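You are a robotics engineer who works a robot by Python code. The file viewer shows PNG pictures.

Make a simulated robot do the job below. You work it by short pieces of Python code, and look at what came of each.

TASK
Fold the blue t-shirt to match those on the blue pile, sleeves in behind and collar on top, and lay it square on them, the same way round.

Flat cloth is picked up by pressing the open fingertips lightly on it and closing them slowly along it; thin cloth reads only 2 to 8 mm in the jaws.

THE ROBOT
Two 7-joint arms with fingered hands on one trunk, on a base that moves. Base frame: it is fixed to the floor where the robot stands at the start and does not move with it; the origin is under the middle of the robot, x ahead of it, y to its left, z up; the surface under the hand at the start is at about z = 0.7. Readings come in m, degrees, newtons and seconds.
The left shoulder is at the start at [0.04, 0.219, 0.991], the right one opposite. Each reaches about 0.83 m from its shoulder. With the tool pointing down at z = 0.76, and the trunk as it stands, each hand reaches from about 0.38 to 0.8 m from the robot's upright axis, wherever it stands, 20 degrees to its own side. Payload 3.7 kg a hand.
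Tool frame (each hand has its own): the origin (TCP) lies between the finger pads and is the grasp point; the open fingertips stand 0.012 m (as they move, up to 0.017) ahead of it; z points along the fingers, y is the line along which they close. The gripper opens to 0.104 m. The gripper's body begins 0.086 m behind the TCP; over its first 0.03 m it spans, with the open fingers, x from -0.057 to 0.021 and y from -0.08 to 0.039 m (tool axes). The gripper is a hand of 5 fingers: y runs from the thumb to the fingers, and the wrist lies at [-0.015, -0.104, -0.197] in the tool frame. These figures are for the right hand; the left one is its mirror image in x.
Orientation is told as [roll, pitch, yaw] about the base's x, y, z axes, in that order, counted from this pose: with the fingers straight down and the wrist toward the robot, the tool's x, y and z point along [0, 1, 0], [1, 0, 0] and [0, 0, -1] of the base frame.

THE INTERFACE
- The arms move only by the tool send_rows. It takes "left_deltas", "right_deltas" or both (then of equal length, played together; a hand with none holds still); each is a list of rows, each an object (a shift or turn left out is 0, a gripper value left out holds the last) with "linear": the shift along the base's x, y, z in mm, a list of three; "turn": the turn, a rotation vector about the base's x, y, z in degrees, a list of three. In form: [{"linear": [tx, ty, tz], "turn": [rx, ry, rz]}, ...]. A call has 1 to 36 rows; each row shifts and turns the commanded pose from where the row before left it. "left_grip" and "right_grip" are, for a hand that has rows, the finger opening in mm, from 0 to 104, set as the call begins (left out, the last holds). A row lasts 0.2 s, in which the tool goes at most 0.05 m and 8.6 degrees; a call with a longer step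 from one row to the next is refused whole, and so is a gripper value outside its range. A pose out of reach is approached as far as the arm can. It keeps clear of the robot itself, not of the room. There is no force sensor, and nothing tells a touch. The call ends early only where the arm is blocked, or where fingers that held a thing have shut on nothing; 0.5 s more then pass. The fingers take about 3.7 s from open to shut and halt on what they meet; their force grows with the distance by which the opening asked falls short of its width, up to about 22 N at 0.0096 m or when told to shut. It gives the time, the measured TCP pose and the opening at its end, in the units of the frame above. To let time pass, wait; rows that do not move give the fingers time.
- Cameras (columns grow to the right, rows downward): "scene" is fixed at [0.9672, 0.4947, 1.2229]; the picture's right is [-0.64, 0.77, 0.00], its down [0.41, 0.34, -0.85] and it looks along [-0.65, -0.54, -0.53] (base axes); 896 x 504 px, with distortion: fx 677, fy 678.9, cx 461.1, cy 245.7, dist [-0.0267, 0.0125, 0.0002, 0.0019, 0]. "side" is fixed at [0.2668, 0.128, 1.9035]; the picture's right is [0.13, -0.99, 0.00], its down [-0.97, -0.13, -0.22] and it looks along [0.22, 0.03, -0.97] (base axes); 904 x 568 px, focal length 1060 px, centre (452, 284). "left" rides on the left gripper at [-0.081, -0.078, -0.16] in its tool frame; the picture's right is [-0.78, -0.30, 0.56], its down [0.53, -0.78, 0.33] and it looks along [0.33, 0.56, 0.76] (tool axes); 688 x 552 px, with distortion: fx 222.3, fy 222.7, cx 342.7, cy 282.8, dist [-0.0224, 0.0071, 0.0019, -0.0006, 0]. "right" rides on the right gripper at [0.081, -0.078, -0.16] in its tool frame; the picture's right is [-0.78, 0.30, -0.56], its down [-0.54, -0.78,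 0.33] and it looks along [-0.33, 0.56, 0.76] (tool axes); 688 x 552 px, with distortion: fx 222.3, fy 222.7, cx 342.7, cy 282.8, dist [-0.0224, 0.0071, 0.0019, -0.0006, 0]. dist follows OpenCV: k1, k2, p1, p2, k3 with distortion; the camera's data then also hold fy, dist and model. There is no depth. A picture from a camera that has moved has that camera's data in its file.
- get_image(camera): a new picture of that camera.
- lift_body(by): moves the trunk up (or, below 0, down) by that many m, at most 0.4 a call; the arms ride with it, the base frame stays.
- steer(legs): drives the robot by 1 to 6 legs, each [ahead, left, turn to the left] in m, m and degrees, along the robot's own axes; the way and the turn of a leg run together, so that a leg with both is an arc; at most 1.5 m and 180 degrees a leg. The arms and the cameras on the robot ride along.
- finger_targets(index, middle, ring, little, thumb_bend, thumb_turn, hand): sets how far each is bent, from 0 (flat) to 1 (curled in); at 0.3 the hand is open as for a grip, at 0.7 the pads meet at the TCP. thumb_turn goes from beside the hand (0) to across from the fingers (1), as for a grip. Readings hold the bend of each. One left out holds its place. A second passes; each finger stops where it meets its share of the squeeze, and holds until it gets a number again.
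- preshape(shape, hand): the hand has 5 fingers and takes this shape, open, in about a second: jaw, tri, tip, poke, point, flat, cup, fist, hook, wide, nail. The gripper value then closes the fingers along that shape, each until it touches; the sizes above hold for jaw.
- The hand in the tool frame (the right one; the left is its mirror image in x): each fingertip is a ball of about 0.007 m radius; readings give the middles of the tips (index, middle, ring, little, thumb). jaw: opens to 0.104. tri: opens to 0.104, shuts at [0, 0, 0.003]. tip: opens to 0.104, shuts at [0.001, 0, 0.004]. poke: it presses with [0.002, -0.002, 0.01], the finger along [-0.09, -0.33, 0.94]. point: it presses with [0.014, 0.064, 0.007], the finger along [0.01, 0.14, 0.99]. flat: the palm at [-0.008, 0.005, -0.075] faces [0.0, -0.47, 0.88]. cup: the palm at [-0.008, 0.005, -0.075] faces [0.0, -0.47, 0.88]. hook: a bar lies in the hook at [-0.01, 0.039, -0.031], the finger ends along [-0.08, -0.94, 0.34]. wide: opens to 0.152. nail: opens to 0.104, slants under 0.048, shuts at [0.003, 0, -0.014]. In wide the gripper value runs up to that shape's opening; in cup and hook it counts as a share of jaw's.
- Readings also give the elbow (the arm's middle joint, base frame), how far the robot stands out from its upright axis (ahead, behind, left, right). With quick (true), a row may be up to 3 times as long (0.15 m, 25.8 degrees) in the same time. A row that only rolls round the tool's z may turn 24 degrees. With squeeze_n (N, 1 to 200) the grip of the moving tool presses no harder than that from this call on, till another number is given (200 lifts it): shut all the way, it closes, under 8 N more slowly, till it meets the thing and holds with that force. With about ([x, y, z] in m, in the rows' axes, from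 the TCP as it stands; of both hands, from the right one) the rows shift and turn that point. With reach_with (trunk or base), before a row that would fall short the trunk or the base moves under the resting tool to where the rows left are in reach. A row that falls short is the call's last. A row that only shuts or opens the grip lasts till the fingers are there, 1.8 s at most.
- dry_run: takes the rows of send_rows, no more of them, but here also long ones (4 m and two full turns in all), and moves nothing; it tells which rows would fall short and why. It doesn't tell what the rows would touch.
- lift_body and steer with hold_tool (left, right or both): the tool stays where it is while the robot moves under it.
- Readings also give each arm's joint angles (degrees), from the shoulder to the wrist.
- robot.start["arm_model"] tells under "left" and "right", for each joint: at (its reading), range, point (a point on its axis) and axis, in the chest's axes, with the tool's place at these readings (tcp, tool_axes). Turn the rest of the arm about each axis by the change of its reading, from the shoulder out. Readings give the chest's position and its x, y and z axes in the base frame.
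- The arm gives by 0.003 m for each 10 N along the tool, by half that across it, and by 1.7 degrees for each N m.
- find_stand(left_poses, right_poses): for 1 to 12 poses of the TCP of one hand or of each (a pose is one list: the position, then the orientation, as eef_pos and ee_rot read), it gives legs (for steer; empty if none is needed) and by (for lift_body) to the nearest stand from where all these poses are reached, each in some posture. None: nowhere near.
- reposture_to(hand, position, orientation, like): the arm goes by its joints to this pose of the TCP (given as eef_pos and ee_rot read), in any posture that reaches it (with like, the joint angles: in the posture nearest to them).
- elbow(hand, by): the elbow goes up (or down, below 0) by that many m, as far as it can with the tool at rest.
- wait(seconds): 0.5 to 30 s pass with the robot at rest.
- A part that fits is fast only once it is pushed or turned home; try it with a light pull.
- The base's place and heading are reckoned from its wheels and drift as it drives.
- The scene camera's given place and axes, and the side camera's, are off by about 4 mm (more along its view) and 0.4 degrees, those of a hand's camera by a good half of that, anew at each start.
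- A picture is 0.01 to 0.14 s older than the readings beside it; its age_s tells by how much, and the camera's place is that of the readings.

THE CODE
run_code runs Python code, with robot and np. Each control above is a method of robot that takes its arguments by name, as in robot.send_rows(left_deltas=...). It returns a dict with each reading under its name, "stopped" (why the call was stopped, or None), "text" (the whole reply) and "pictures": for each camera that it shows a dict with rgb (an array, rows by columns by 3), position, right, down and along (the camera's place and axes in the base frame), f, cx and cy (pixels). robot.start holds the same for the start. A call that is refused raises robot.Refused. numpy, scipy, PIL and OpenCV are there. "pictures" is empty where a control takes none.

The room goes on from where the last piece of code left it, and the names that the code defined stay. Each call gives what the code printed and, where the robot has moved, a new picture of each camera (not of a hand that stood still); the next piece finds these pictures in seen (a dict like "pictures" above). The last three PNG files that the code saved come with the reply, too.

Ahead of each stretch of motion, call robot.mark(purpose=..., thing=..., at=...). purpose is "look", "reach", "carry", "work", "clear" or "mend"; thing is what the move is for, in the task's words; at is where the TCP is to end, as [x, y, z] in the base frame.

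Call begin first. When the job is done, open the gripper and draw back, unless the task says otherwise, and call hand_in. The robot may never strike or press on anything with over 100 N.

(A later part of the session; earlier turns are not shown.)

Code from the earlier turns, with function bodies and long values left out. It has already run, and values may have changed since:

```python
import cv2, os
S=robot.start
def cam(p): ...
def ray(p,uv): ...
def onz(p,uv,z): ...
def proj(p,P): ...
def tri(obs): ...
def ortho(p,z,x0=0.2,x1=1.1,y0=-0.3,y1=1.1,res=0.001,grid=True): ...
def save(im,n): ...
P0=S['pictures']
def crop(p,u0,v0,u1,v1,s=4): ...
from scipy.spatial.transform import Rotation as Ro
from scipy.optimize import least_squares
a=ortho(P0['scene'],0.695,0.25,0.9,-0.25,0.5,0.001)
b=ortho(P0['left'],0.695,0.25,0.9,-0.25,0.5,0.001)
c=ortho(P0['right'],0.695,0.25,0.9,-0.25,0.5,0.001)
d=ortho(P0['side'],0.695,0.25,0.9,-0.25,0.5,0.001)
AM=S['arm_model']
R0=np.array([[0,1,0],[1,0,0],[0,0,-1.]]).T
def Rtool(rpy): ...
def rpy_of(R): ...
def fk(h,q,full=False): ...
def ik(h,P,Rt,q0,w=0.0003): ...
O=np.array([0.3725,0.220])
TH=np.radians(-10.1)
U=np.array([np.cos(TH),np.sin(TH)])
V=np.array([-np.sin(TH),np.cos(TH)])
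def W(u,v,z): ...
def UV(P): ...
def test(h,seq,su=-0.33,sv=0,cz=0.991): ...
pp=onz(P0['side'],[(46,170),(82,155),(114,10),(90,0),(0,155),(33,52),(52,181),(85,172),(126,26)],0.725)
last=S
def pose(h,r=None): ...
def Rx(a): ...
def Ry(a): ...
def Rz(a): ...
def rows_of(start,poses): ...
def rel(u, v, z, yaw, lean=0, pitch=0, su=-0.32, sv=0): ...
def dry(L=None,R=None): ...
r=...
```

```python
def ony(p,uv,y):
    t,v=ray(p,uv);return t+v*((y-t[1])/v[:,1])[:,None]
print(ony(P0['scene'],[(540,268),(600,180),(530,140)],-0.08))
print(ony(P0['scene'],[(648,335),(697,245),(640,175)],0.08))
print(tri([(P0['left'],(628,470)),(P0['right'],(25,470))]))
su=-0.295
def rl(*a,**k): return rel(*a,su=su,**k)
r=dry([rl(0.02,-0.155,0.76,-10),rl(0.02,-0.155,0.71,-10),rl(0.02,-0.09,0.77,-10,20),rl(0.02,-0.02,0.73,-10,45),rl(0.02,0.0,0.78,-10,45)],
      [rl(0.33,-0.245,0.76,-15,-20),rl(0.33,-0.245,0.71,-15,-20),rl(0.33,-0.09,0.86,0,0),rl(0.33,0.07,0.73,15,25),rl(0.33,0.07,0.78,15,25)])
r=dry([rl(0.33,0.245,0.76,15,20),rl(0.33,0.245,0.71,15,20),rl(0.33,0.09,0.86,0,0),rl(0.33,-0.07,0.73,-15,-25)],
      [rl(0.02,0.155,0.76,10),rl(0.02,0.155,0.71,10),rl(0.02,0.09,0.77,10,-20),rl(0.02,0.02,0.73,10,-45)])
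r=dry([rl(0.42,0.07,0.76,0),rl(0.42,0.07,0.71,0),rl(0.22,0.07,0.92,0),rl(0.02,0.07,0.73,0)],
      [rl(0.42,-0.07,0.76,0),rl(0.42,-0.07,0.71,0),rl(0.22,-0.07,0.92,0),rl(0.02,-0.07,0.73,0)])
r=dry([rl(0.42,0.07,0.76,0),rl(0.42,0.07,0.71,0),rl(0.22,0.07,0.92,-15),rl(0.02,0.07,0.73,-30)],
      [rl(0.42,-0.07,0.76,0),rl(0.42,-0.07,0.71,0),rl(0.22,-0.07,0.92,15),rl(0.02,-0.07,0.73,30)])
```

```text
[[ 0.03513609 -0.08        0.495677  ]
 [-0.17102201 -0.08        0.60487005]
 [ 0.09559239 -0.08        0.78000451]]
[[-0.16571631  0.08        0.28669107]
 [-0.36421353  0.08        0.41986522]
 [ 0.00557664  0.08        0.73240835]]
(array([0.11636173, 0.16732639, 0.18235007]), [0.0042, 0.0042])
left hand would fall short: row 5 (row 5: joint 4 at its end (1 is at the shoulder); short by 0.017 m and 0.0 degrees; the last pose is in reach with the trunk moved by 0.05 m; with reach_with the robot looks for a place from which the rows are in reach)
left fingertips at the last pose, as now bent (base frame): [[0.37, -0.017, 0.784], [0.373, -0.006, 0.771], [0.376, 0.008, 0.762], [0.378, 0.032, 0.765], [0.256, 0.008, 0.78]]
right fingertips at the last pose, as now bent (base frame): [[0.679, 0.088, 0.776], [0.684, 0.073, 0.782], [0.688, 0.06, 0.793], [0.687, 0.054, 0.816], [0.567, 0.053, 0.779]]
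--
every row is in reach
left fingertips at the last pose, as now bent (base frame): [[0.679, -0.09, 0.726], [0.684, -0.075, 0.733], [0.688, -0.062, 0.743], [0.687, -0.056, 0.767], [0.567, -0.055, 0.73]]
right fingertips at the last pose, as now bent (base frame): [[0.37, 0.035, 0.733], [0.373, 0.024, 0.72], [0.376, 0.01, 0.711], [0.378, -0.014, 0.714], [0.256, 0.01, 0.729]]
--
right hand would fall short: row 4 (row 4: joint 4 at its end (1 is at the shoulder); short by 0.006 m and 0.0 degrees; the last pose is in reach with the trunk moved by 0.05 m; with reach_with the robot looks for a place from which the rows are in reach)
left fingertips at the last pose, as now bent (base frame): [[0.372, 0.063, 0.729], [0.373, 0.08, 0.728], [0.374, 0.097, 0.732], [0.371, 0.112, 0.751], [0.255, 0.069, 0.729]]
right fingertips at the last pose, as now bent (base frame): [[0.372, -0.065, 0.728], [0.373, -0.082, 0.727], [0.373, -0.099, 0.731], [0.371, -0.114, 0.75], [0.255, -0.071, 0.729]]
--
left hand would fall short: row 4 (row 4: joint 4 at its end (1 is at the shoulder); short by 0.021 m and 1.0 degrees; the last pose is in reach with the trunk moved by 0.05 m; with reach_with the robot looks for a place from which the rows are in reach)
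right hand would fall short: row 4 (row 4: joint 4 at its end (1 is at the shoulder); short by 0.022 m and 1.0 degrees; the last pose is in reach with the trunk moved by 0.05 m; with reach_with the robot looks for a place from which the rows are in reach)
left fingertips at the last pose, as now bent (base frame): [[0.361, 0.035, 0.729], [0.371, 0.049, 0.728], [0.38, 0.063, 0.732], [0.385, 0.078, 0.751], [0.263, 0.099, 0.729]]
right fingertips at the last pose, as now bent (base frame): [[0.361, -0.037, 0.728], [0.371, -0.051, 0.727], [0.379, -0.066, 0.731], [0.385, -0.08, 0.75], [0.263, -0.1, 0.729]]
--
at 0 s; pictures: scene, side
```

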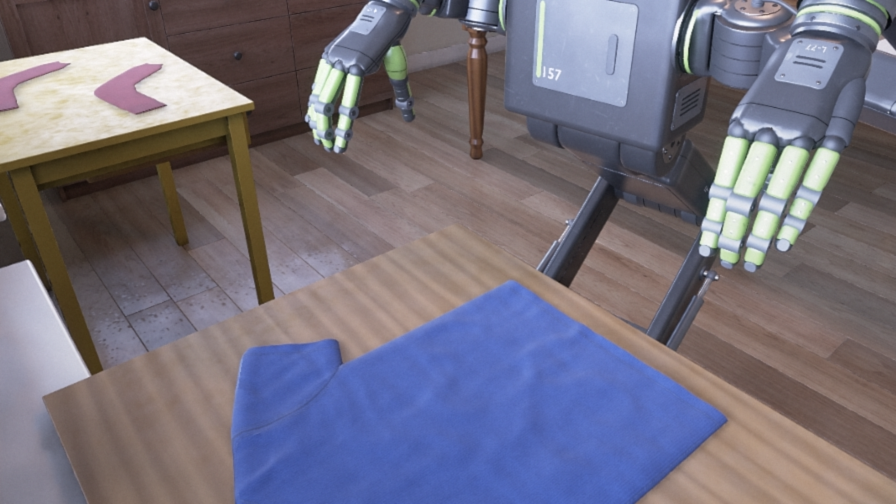

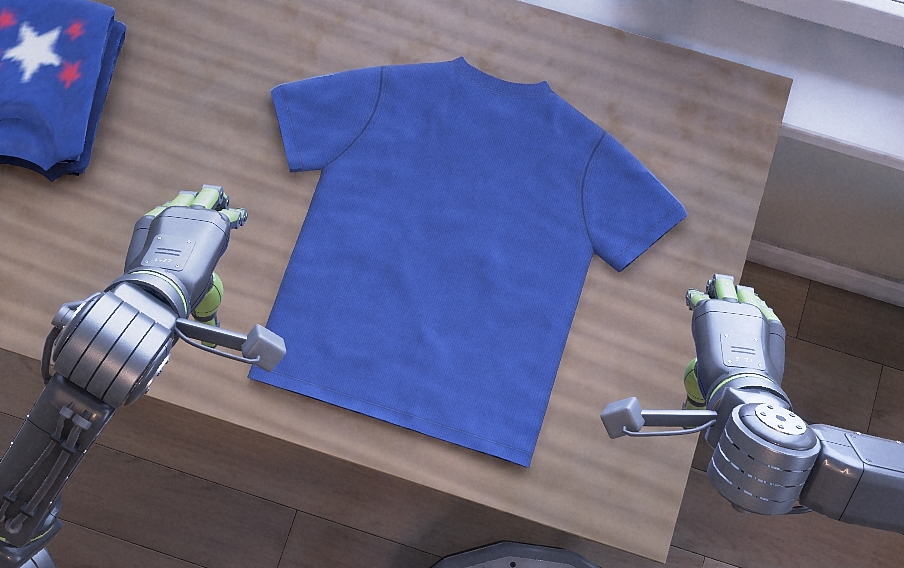

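```python
def show(r):
    global last
    last=r
    for k in ['stopped','time','left_eef_pos','left_ee_rot','left_width','right_eef_pos','right_ee_rot','right_width','robot x, y, heading','chest position']:
        if k in r: print(k,r[k])
def leg_to(x,y,hd):
    x0,y0,h0=last['robot x, y, heading'];dh=hd-h0
    d=Rz(-(h0+dh/2))[:2,:2]@np.array([x-x0,y-y0])
    s=np.sinc(np.radians(dh/2)/np.pi)
    return [float(d[0]/s),float(d[1]/s),float(dh)]
b=W(-0.31,0,0)
lg=leg_to(b[0],b[1],-10.1);print(b,lg)
robot.mark(purpose='reach',thing='blue t-shirt',at=[float(x) for x in W(0.33,-0.245,0.71)])
r=robot.steer(legs=[lg]);show(r);print(r['text'])
```

```text
[0.06730401 0.27436369 0.        ] [0.04443300750007903, 0.2795757482550286, -9.799999999999999]
stopped None
time 2.6
left_eef_pos [0.582, 0.561, 0.962]
left_ee_rot [-0.2, 0.4, -9.5]
left_width 0.1037
right_eef_pos [0.4983, 0.1321, 0.9206]
right_ee_rot [-0.3, 0.4, -9.1]
right_width 0.1037
robot x, y, heading [0.0709, 0.27, -9.3]
chest position [0.0694, 0.2735, 0.9906]
time: 2.6
left_eef_pos: [0.582, 0.561, 0.962]
left_ee_rot: [-0.2, 0.4, -9.5]
left_width: 0.1037
left_shape: jaw
left_bend: [0.3, 0.3, 0.3, 0.3, 0.3, 0.97]
left_fingertips: [[-0.0063, 0.0576, 0.0037], [0.011, 0.059, 0.0034], [0.028, 0.0601, 0.0002], [0.0428, 0.0567, -0.0186], [-0.0002, -0.0595, 0.0019]]
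left_joint angles: [77.7, 69.2, -40.1, 107.2, 76.1, -97.0, 29.9]
left_elbow: [0.3131, 0.7498, 0.9799]
right_eef_pos: [0.4983, 0.1321, 0.9206]
right_ee_rot: [-0.3, 0.4, -9.1]
right_width: 0.1037
right_shape: jaw
right_bend: [0.3, 0.3, 0.3, 0.3, 0.3, 0.97]
right_fingertips: [[0.0061, 0.0576, 0.0029], [-0.0108, 0.0584, 0.0043], [-0.0279, 0.0592, 0.0005], [-0.0429, 0.057, -0.0187], [-0.0002, -0.0584, 0.002]]
right_joint angles: [103.9, 32.1, -79.8, 116.6, -108.2, 96.5, -98.5]
right_elbow: [0.315, -0.1429, 1.0619]
trunk travel left (down, up): [-0.228, 0.243]
robot x, y, heading: [0.0709, 0.27, -9.3]
stands out: [0.54, 0.43, 0.59, 0.44]
chest position: [0.0694, 0.2735, 0.9906]
chest axes: [[0.987, -0.1608, -0.0011], [0.1608, 0.987, -0.0012], [0.0013, 0.001, 1.0]]
at 3 s; pictures: scene, right, left, side
```

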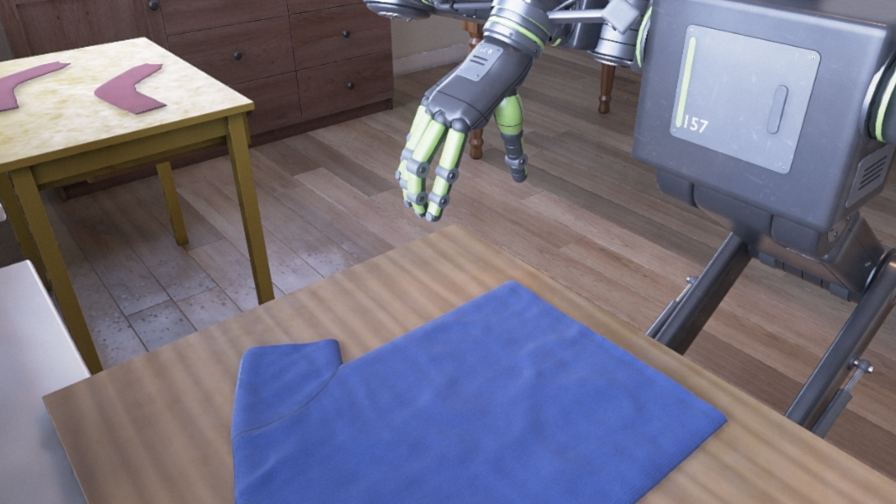

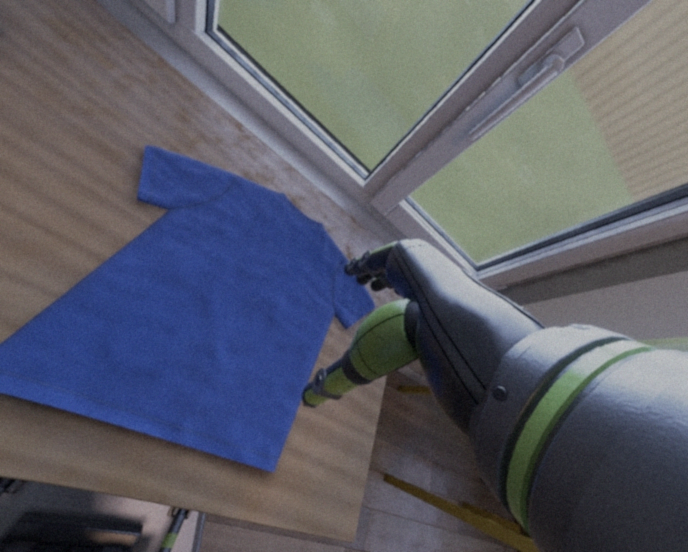

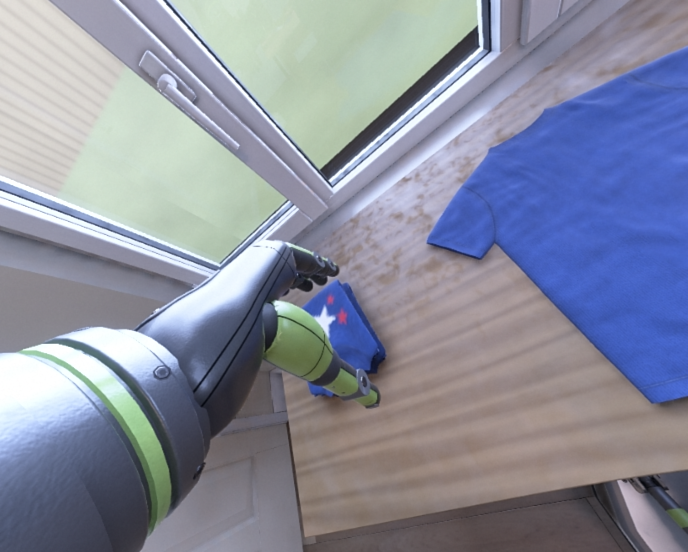

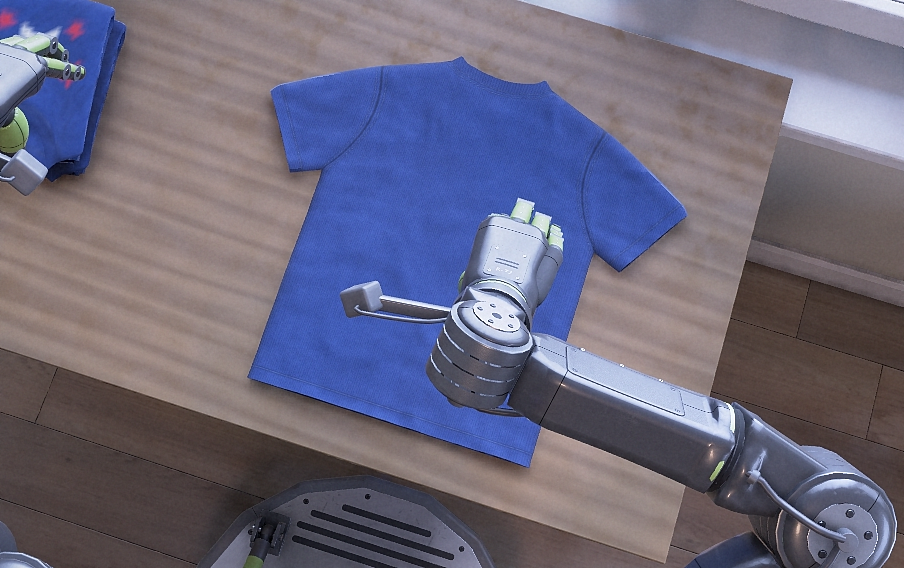

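```python
P1=dict(seen)
save(crop(P1['left'],280,265,410,410,8),'a.png')
a=ortho(P1['left'],0.725,0.55,0.9,0.5,0.9,0.0005)
b=ortho(P0['side'],0.725,0.55,0.9,0.5,0.9,0.0005)
save(np.hstack([a,b]),'b.png')
b=ortho(P1['left'],0.695,0.25,0.9,-0.25,0.5,0.001)
c=ortho(P1['right'],0.695,0.25,0.9,-0.25,0.5,0.001)
save(np.hstack([b,c]),'c.png')
print(tri([(P0['side'],(70,73)),(P1['left'],(342.5,317))]))
print(tri([(P0['side'],(75,30)),(P1['left'],(330.5,300))]))
```

```text
(array([0.72767033, 0.65144645, 0.73345431]), [0.0034, 0.0034])
(array([0.7820342 , 0.65678673, 0.73470598]), [0.0034, 0.0034])
at 3 s; pictures: a.png, b.png, c.png
```

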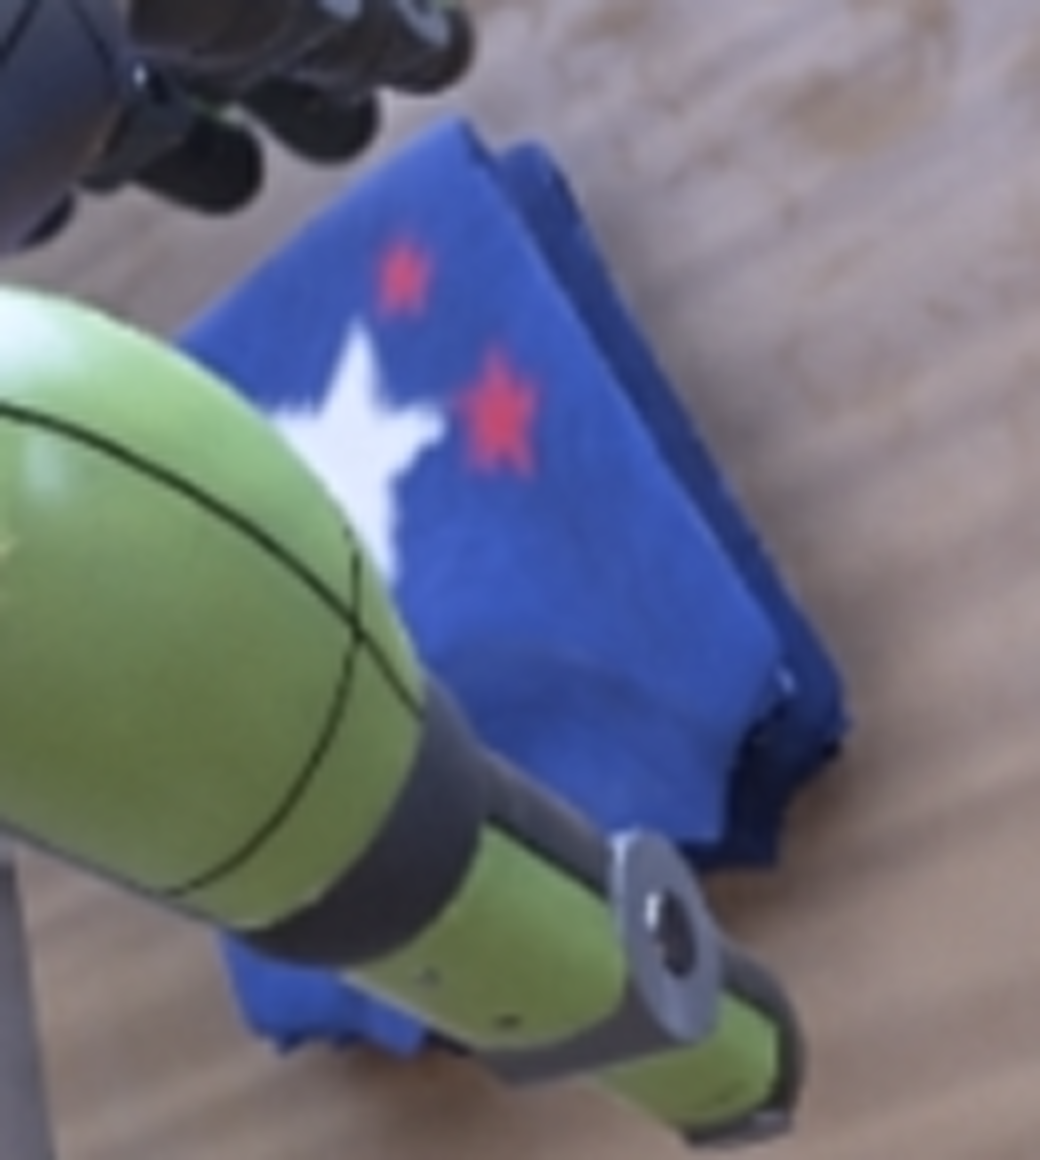

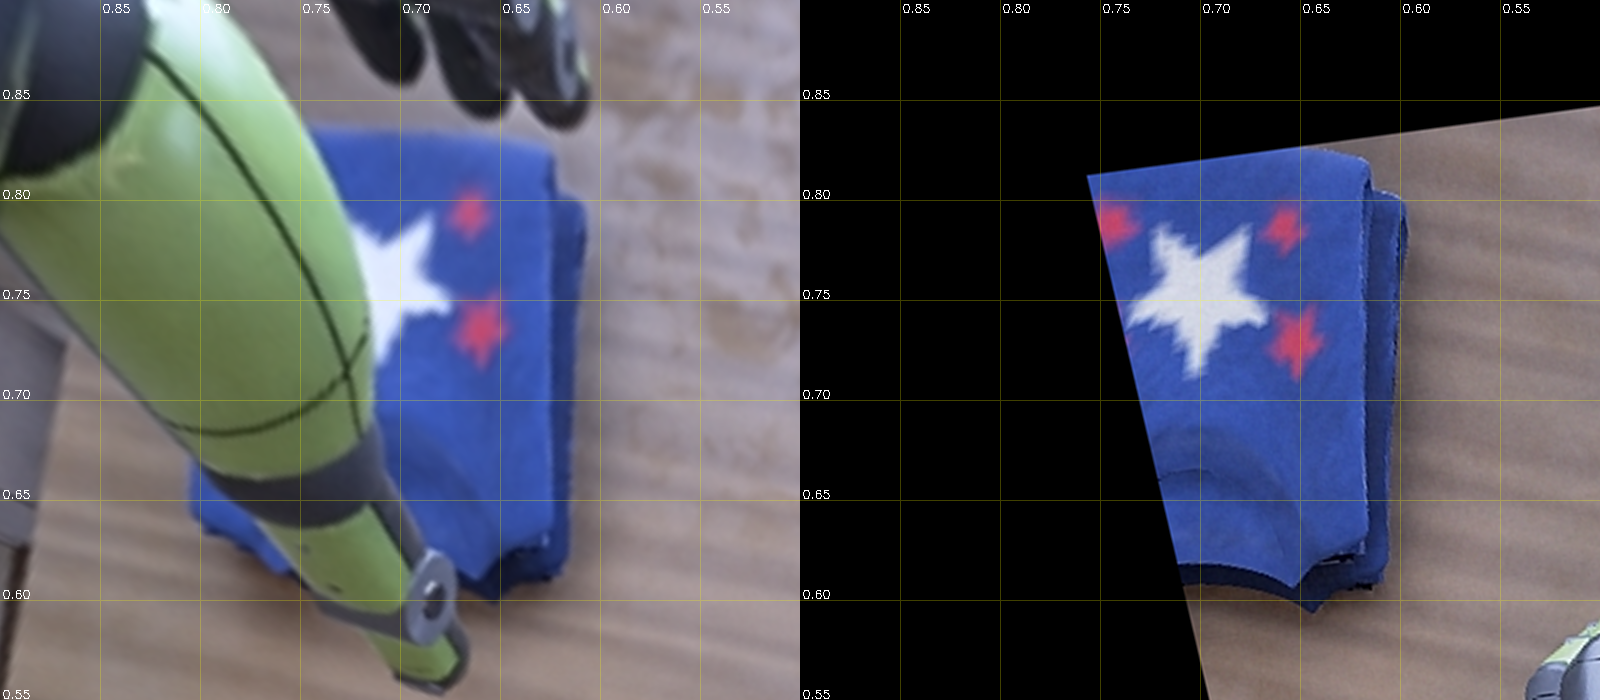

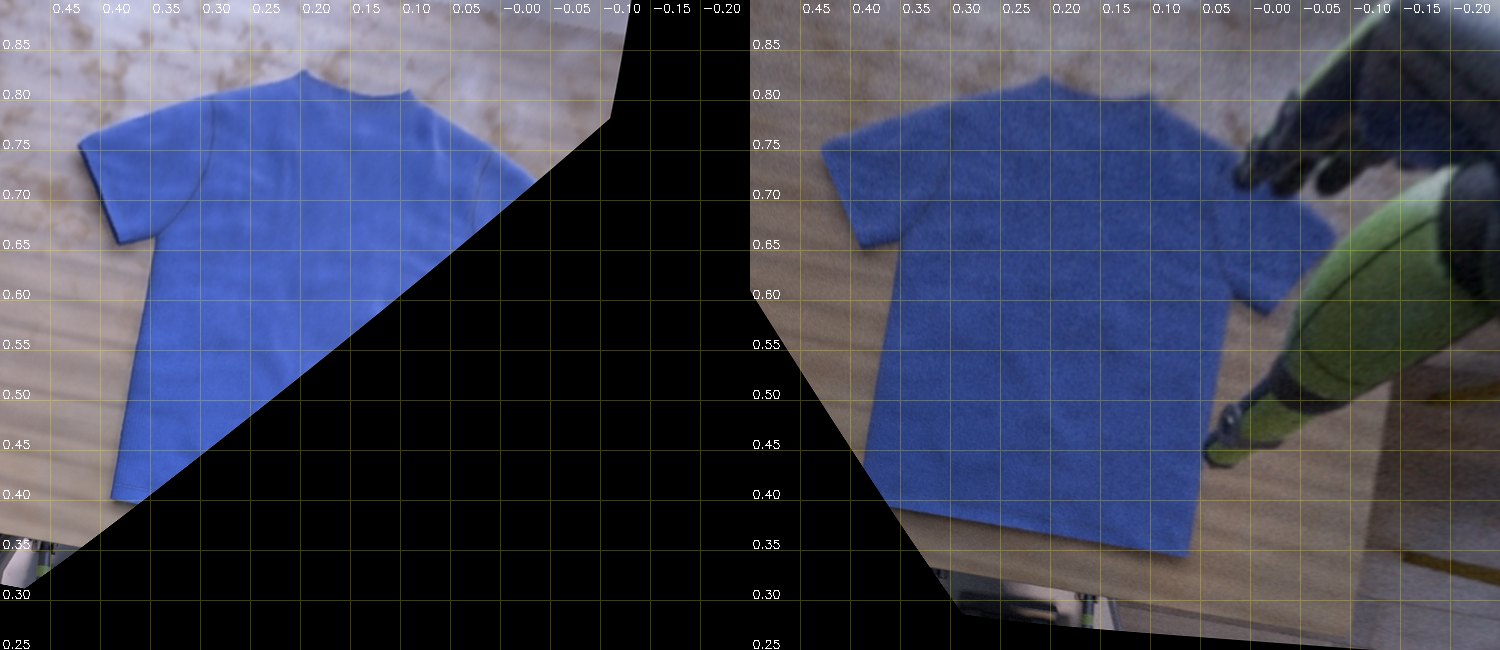

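```python
from scipy.interpolate import PchipInterpolator, CubicSpline
THd=-10.1
def SP(u,v,z,yaw=0,lean=0,pitch=0):
    return W(u,v,z),Rz(THd)@Rx(-lean)@Ry(pitch)@Rz(yaw)@R0
def curve(start,wps):
    Ps=np.array([start[0]]+[w[0] for w in wps]);Rs=[start[1]]+[w[1] for w in wps]
    rv=np.array([Ro.from_matrix(R@start[1].T).as_rotvec() for R in Rs])
    d=np.maximum(np.linalg.norm(np.diff(Ps,axis=0),axis=1),0.3*np.linalg.norm(np.diff(rv,axis=0),axis=1))+1e-5
    s=np.r_[0,np.cumsum(d)];L=s[-1];s/=L
    f=PchipInterpolator(s,np.c_[Ps,rv])
    return (lambda t:(f(t)[:3],Ro.from_rotvec(f(t)[3:]).as_matrix()@start[1])),L
def ease(n):
    w=np.minimum(1,np.minimum(np.arange(1,n+1),np.arange(n,0,-1))/2.5);return np.cumsum(w)/w.sum()
cmd={h:pose(h) for h in('left','right')}
def send(L=None,R=None,dryrun=False,**kw):
    a=dict(kw)
    if L is not None: a['left_deltas']=rows_of(cmd['left'],L)
    if R is not None: a['right_deltas']=rows_of(cmd['right'],R)
    if dryrun:
        r=robot.dry_run(**{k:v for k,v in a.items() if 'deltas' in k});print(r['text'].split('\n')[0:2] if 'every' not in r['text'][:10] else 'dry ok');return 'every' in r['text'][:10]
    r=robot.send_rows(**a);show(r)
    if L is not None: cmd['left']=L[-1]
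    if R is not None: cmd['right']=R[-1]
    for h in('left','right'):
        print(h,'uvz',np.round(UV(np.array(r[h+'_eef_pos']))[0],4),r[h+'_eef_pos'][2],'err',np.round((np.array(r[h+'_eef_pos'])-cmd[h][0])*1000,1),'tips',r[h+'_fingertips'][0],r[h+'_fingertips'][4],r[h+'_bend'])
    ex=[l for l in r['text'].split('\n') if not any(l.startswith(k) for k in('time','left_','right_','trunk tr','robot x','stands','chest'))]
    if ex: print(ex)
    return r
def plan(L=None,R=None,step=0.04,n=None):
    cs={h:curve(cmd[h],w) for h,w in(('left',L),('right',R)) if w is not None}
    if n is None: n=int(np.ceil(max(c[1] for c in cs.values())/step+1.6))
    ts=ease(n)
    return [[cs[h][0](t) for t in ts] if h in cs else None for h in('left','right')]
def go(L=None,R=None,step=0.04,n=None,**kw):
    l,r=plan(L,R,step,n);return send(l,r,**kw)
l,r_=plan([SP(0.07,0.0,0.85,-10),SP(0.03,-0.155,0.755,-10)],[SP(0.29,-0.21,0.84,-25,-10),SP(0.325,-0.235,0.755,-30,-15)])
print(len(l))
if send(l,r_,dryrun=True):
    robot.mark(purpose='reach',thing='right sleeve and hem of the blue t-shirt',at=[float(x) for x in W(0.325,-0.235,0.71)])
    last=robot.preshape(shape='tip',hand='left');last=robot.preshape(shape='tip',hand='right')
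    print(last['left_fingertips'],last['right_fingertips'])
    r=send(l,r_,left_grip=34,right_grip=34)
    print(r['text'])
```

```text
17
dry ok
[[0.0007, 0.0587, 0.0015], [0.0093, -0.0034, -0.0475], [0.0249, -0.0065, -0.0546], [0.0355, -0.0088, -0.0608], [-0.0004, -0.0598, 0.0023]] [[0.0005, 0.0577, 0.0021], [-0.009, -0.0034, -0.0426], [-0.0246, -0.0082, -0.0497], [-0.0362, -0.0076, -0.0563], [-0.0002, -0.0584, 0.002]]
stopped None
time 9.5
left_eef_pos [0.3743, 0.0622, 0.7565]
left_ee_rot [-0.1, 0.0, -20.0]
left_width 0.0344
right_eef_pos [0.6507, -0.0691, 0.7559]
right_ee_rot [13.2, 7.4, -39.2]
right_width 0.0324
robot x, y, heading [0.0709, 0.27, -9.3]
chest position [0.0694, 0.2705, 0.9916]
left uvz [ 0.0294 -0.155 ] 0.7565 err [-0.6  0.1  1.5] tips [0.0002, 0.0237, 0.004] [-0.0001, -0.0251, 0.0019] [0.57, 0.93, 0.95, 0.96, 0.57, 1.0]
right uvz [ 0.3246 -0.2358] 0.7559 err [-0.6 -0.7  0.9] tips [0.0004, 0.0236, 0.0045] [0.0001, -0.0252, 0.0027] [0.57, 0.93, 0.95, 0.96, 0.58, 1.0]
["left joints allow a turn about the tool's z of: [180.0, -40.0]", "right joints allow a turn about the tool's z of: [70.0, -40.0]"]
time: 9.5
left_eef_pos: [0.3743, 0.0622, 0.7565]
left_ee_rot: [-0.1, 0.0, -20.0]
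left_width: 0.0344
left_shape: tip
left_bend: [0.57, 0.93, 0.95, 0.96, 0.57, 1.0]
left_fingertips: [[0.0002, 0.0237, 0.004], [0.0093, -0.0034, -0.0475], [0.0249, -0.0065, -0.0546], [0.0369, -0.0077, -0.0615], [-0.0001, -0.0251, 0.0019]]
left_joint angles: [85.8, -9.3, -94.3, 107.3, 49.0, -97.7, 104.4]
left_elbow: [0.436, 0.363, 0.9678]
right_eef_pos: [0.6507, -0.0691, 0.7559]
right_ee_rot: [13.2, 7.4, -39.2]
right_width: 0.0324
right_shape: tip
right_bend: [0.57, 0.93, 0.95, 0.96, 0.58, 1.0]
right_fingertips: [[0.0004, 0.0236, 0.0045], [-0.0094, -0.0038, -0.0472], [-0.025, -0.0067, -0.0547], [-0.0358, -0.008, -0.0616], [0.0001, -0.0252, 0.0027]]
right_joint angles: [82.9, 42.3, -84.9, 80.3, -120.2, 68.5, -102.1]
right_elbow: [0.284, -0.1861, 0.963]
left joints allow a turn about the tool's z of: [180.0, -40.0]
right joints allow a turn about the tool's z of: [70.0, -40.0]
trunk travel left (down, up): [-0.228, 0.243]
robot x, y, heading: [0.0709, 0.27, -9.3]
stands out: [0.68, 0.43, 0.28, 0.49]
chest position: [0.0694, 0.2705, 0.9916]
chest axes: [[0.987, -0.1609, -0.0018], [0.1609, 0.987, 0.0019], [0.0015, -0.0021, 1.0]]
at 9 s; pictures: scene, right, left, side
```

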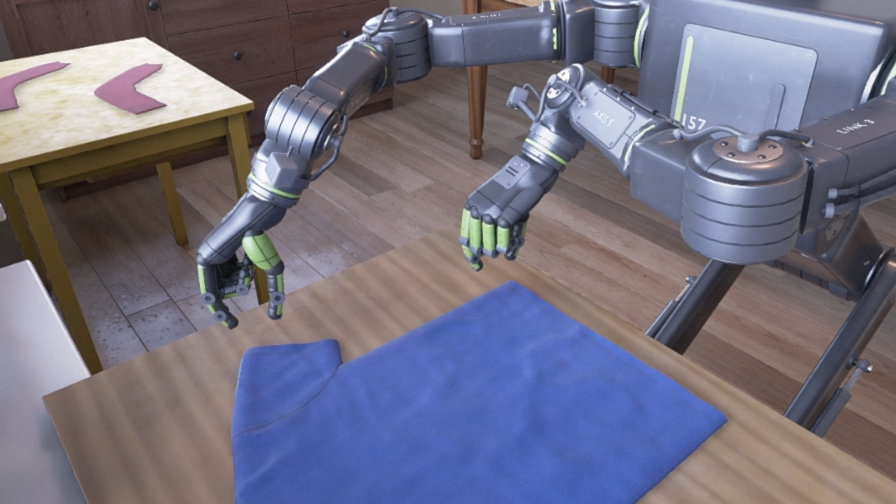

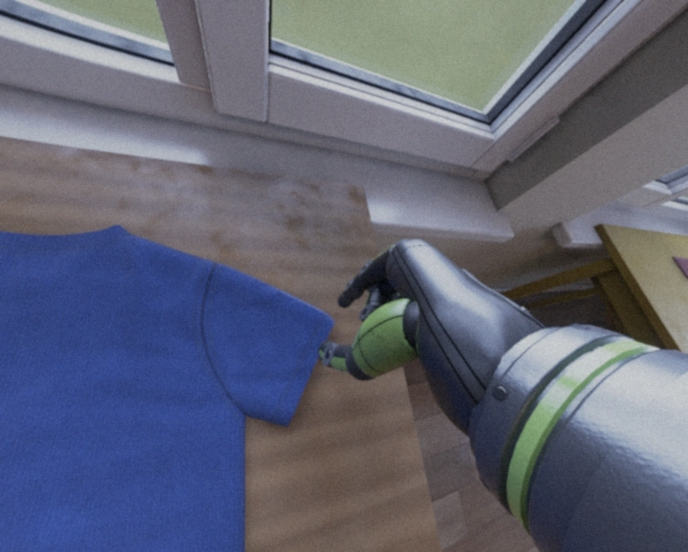

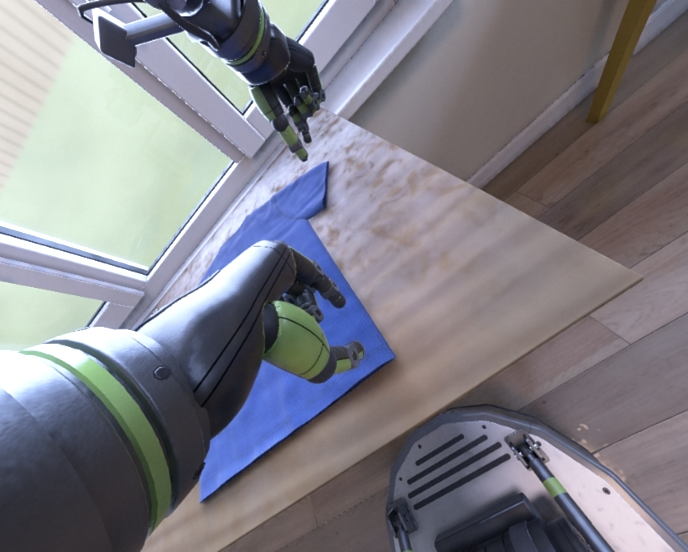

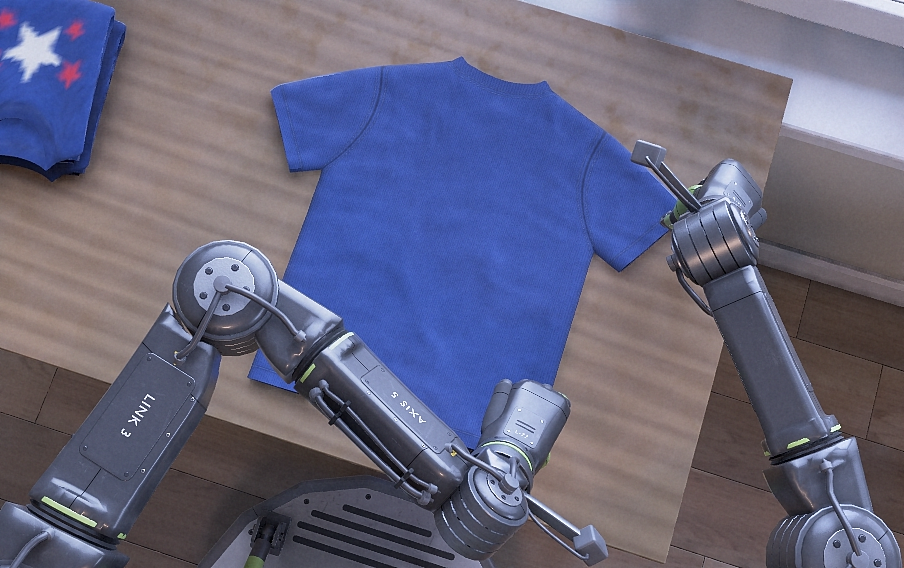

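```python
P2=dict(seen);r2=last
def tips(h,r=None):
    r=r or last;p,R=pose(h,r);return p+np.array(r[h+'_fingertips'])@R.T
def mcrop(p,u0,v0,u1,v1,s,pts=()):
    im=crop(p,u0,v0,u1,v1,s).copy()
    if len(pts):
        uv,dz=proj(p,pts)
        for (u,v),z in zip(uv,dz):
            cv2.circle(im,(int((u-u0+.5)*s),int((v-v0+.5)*s)),max(2,int(0.007*p['f']/z*s)),(255,0,0),1)
    for u in range(-(-u0//20)*20,u1,20): cv2.line(im,(int((u-u0+.5)*s),0),(int((u-u0+.5)*s),8),(255,255,0),1);cv2.putText(im,str(u),(int((u-u0)*s)-10,20),0,0.4,(255,255,0),1)
    for v in range(-(-v0//20)*20,v1,20): cv2.line(im,(0,int((v-v0+.5)*s)),(8,int((v-v0+.5)*s)),(255,255,0),1);cv2.putText(im,str(v),(10,int((v-v0)*s)+6),0,0.4,(255,255,0),1)
    return im
T=np.vstack([tips('left')[[0,4]],tips('right')[[0,4]]]);print(T)
save(mcrop(P2['scene'],190,220,540,390,4,T),'a.png')
save(np.hstack([mcrop(P2['right'],230,270,400,440,5,T),mcrop(P2['left'],270,240,440,410,5,T)]),'b.png')
a=ortho(P2['right'],0.695,0.52,0.85,-0.2,0.15,0.0005);b=ortho(P2['left'],0.695,0.22,0.55,-0.13,0.22,0.0005)
save(np.hstack([a[:659,:699],b[:659,:699]]),'c.png')
```

```text
[[ 0.39663673  0.0542755   0.75249966]
 [ 0.35067838  0.07068762  0.75460018]
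 [ 0.6693038  -0.08244436  0.74860639]
 [ 0.63152517 -0.05254016  0.75656152]]
at 9 s; pictures: a.png, b.png, c.png
```

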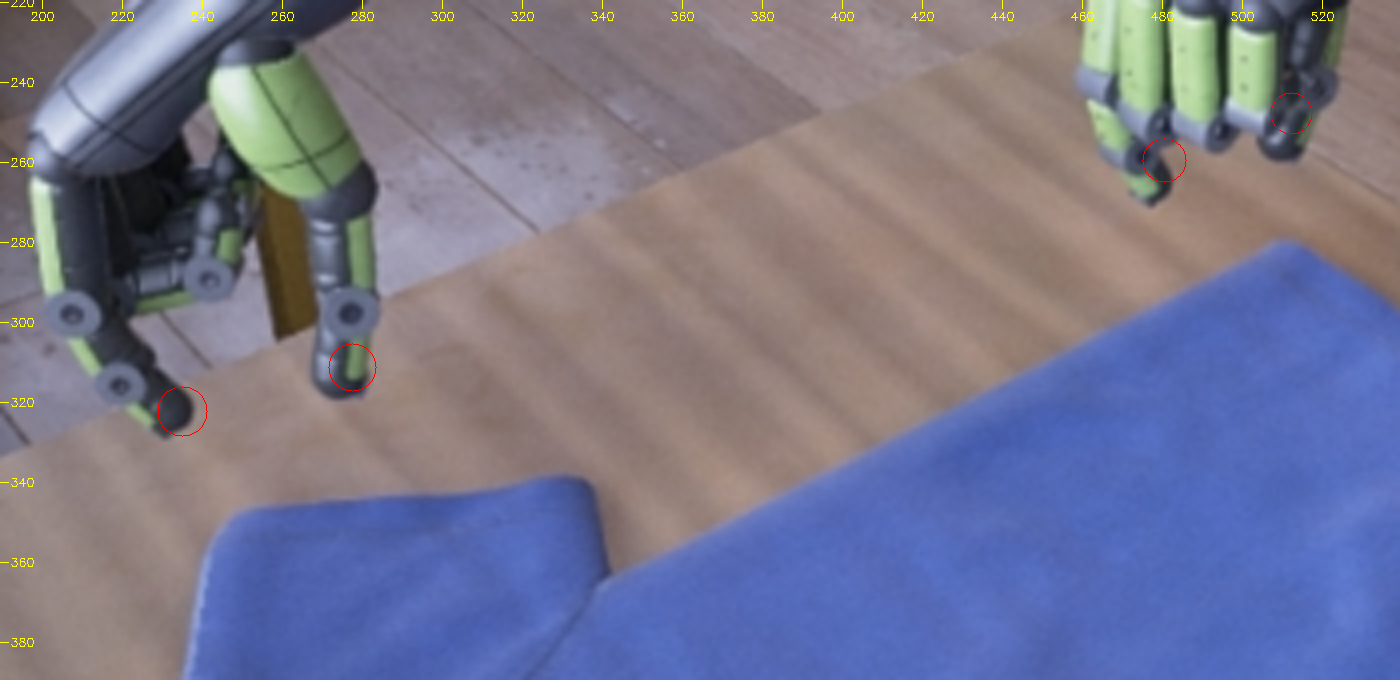

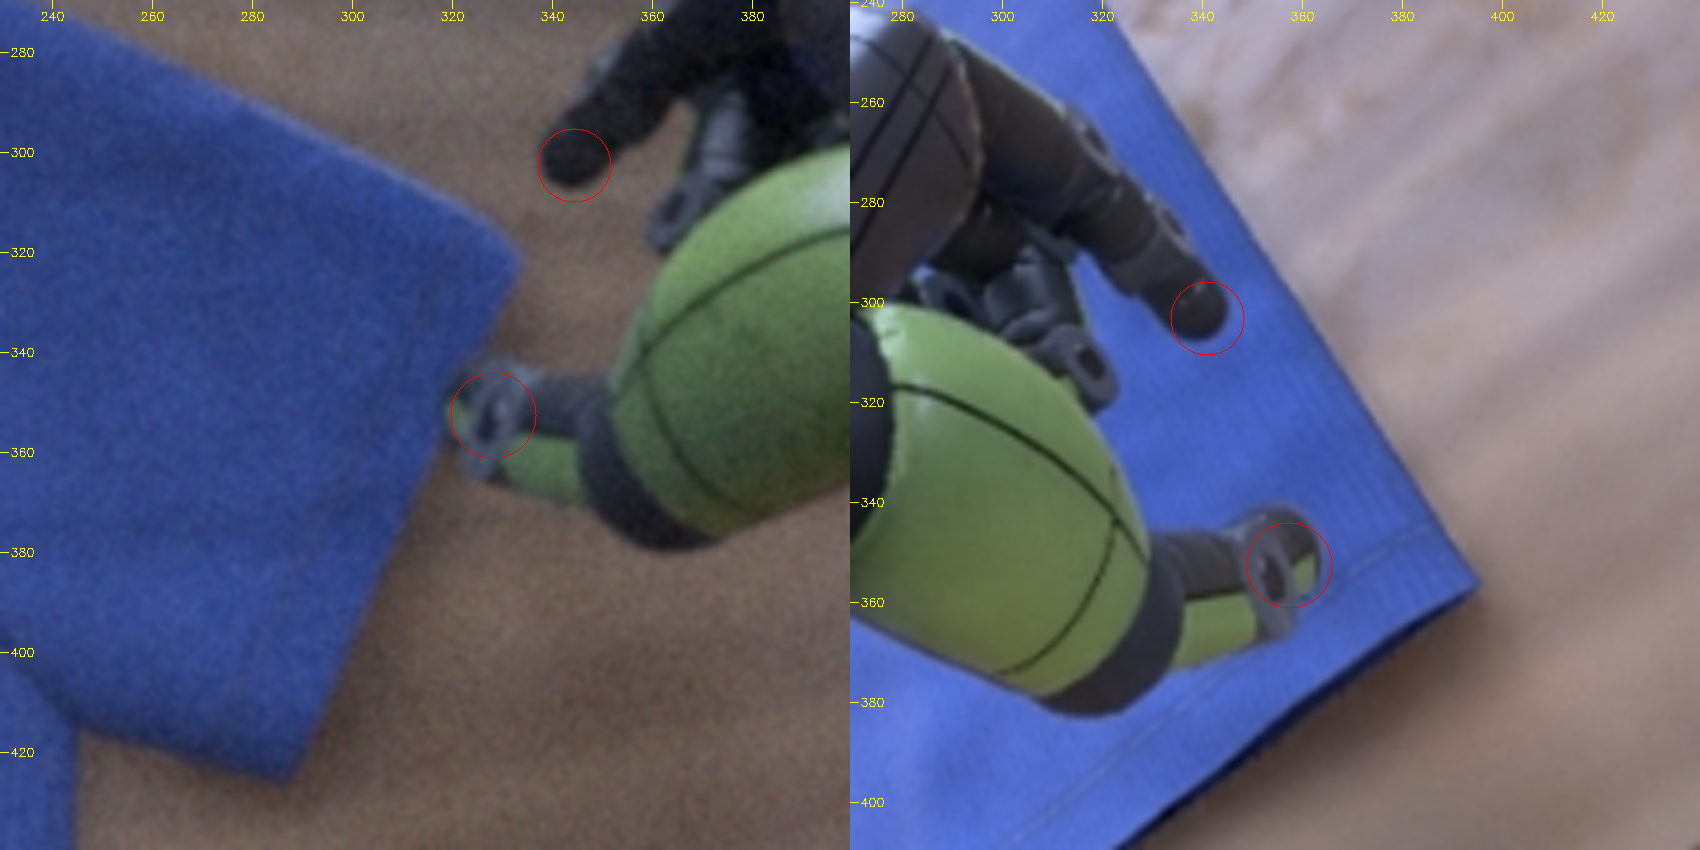

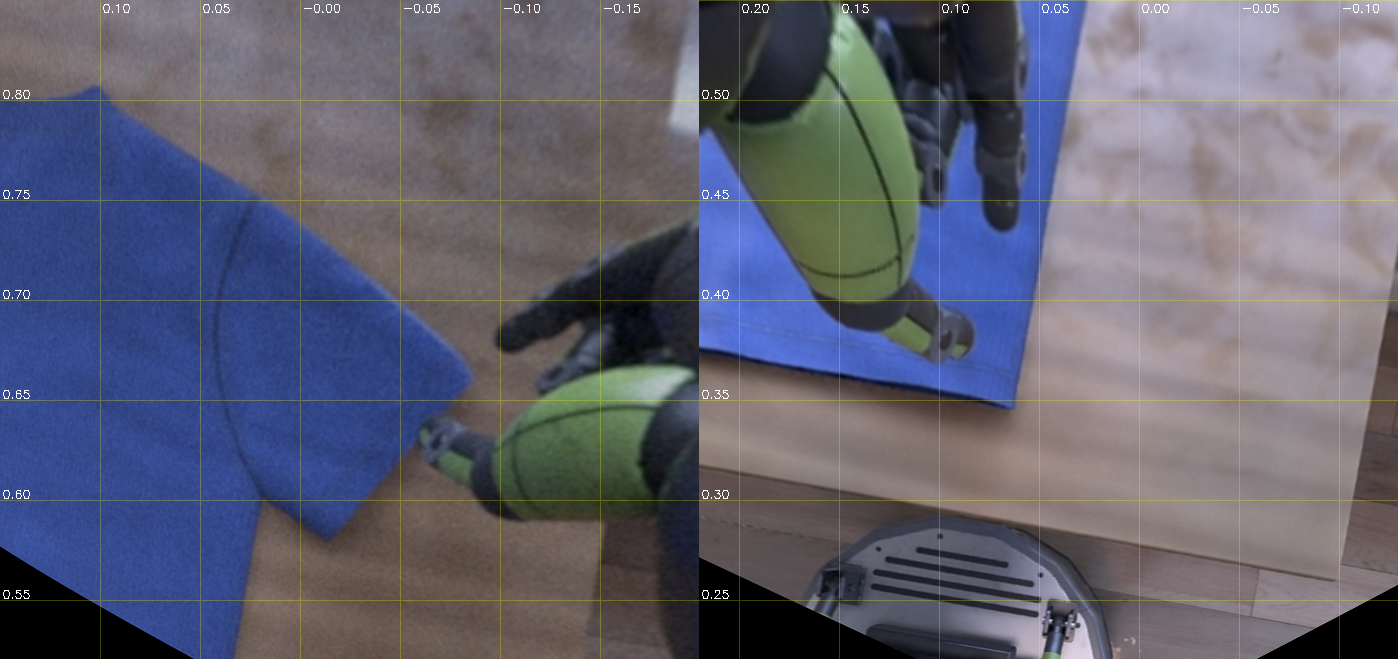

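```python
views={'side':P0['side'],'scene':P0['scene'],'l0':P0['left'],'r0':P0['right'],'l1':P1['left'],'r1':P1['right'],'l2':P2['left'],'r2':P2['right']}
obs={
'hemR':{'side':(529,467),'scene':(512,279.5),'r0':(123,387),'r1':(274,472),'l2':(395.5,356)},
'hemL':{'side':(248,378),'scene':(727,420),'l0':(434,390),'l1':(652,403),'l2':(200,503)},
'nkR':{'side':(546,81),'l0':(459,152),'r0':(277,170),'l1':(547,108),'r1':(322,224),'r2':(120,226)},
'nkL':{'side':(462,57),'l0':(414,179),'r0':(240,134),'l1':(488,149),'r1':(284,194)},
'pitR':{'side':(594,253),'scene':(339,366),'l0':(580,173),'r0':(266,253),'r2':(245,415),'l2':(308,219)},
'tNR':{'side':(666,563),'scene':(451,224),'r0':(213,505),'r1':(356,541),'l2':(643,279)},
'tFR':{'side':(793,79),'scene':(43,397),'l0':(594,31),'r2':(363,186)},
'tipR':{'side':(687,215),'l0':(623,110),'r0':(320,263),'r2':(333.5,323),'l2':(328,161)},
}
def montage(obs,views,h=9,s=9):
    rows=[]
    for n,o in obs.items():
        t=[]
        for v,(a,b) in o.items():
            im=cv2.getRectSubPix(views[v]['rgb'],(2*h+1,2*h+1),(float(a),float(b))).astype(float)
            im=np.clip((im-im.min())/(im.max()-im.min())*255,0,255).astype('u1')
            im=cv2.resize(im,None,fx=s,fy=s,interpolation=cv2.INTER_CUBIC);c=im.shape[0]//2
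            cv2.drawMarker(im,(c,c),(255,0,0),cv2.MARKER_CROSS,9,1);cv2.putText(im,n+' '+v,(2,12),0,0.45,(255,255,0),1);t.append(im)
        while len(t)<6:t.append(np.zeros_like(t[0]))
        rows.append(np.hstack(t))
    return np.vstack(rows)
save(montage(obs,views),'a.png')
```

```text
at 9 s; pictures: a.png
```

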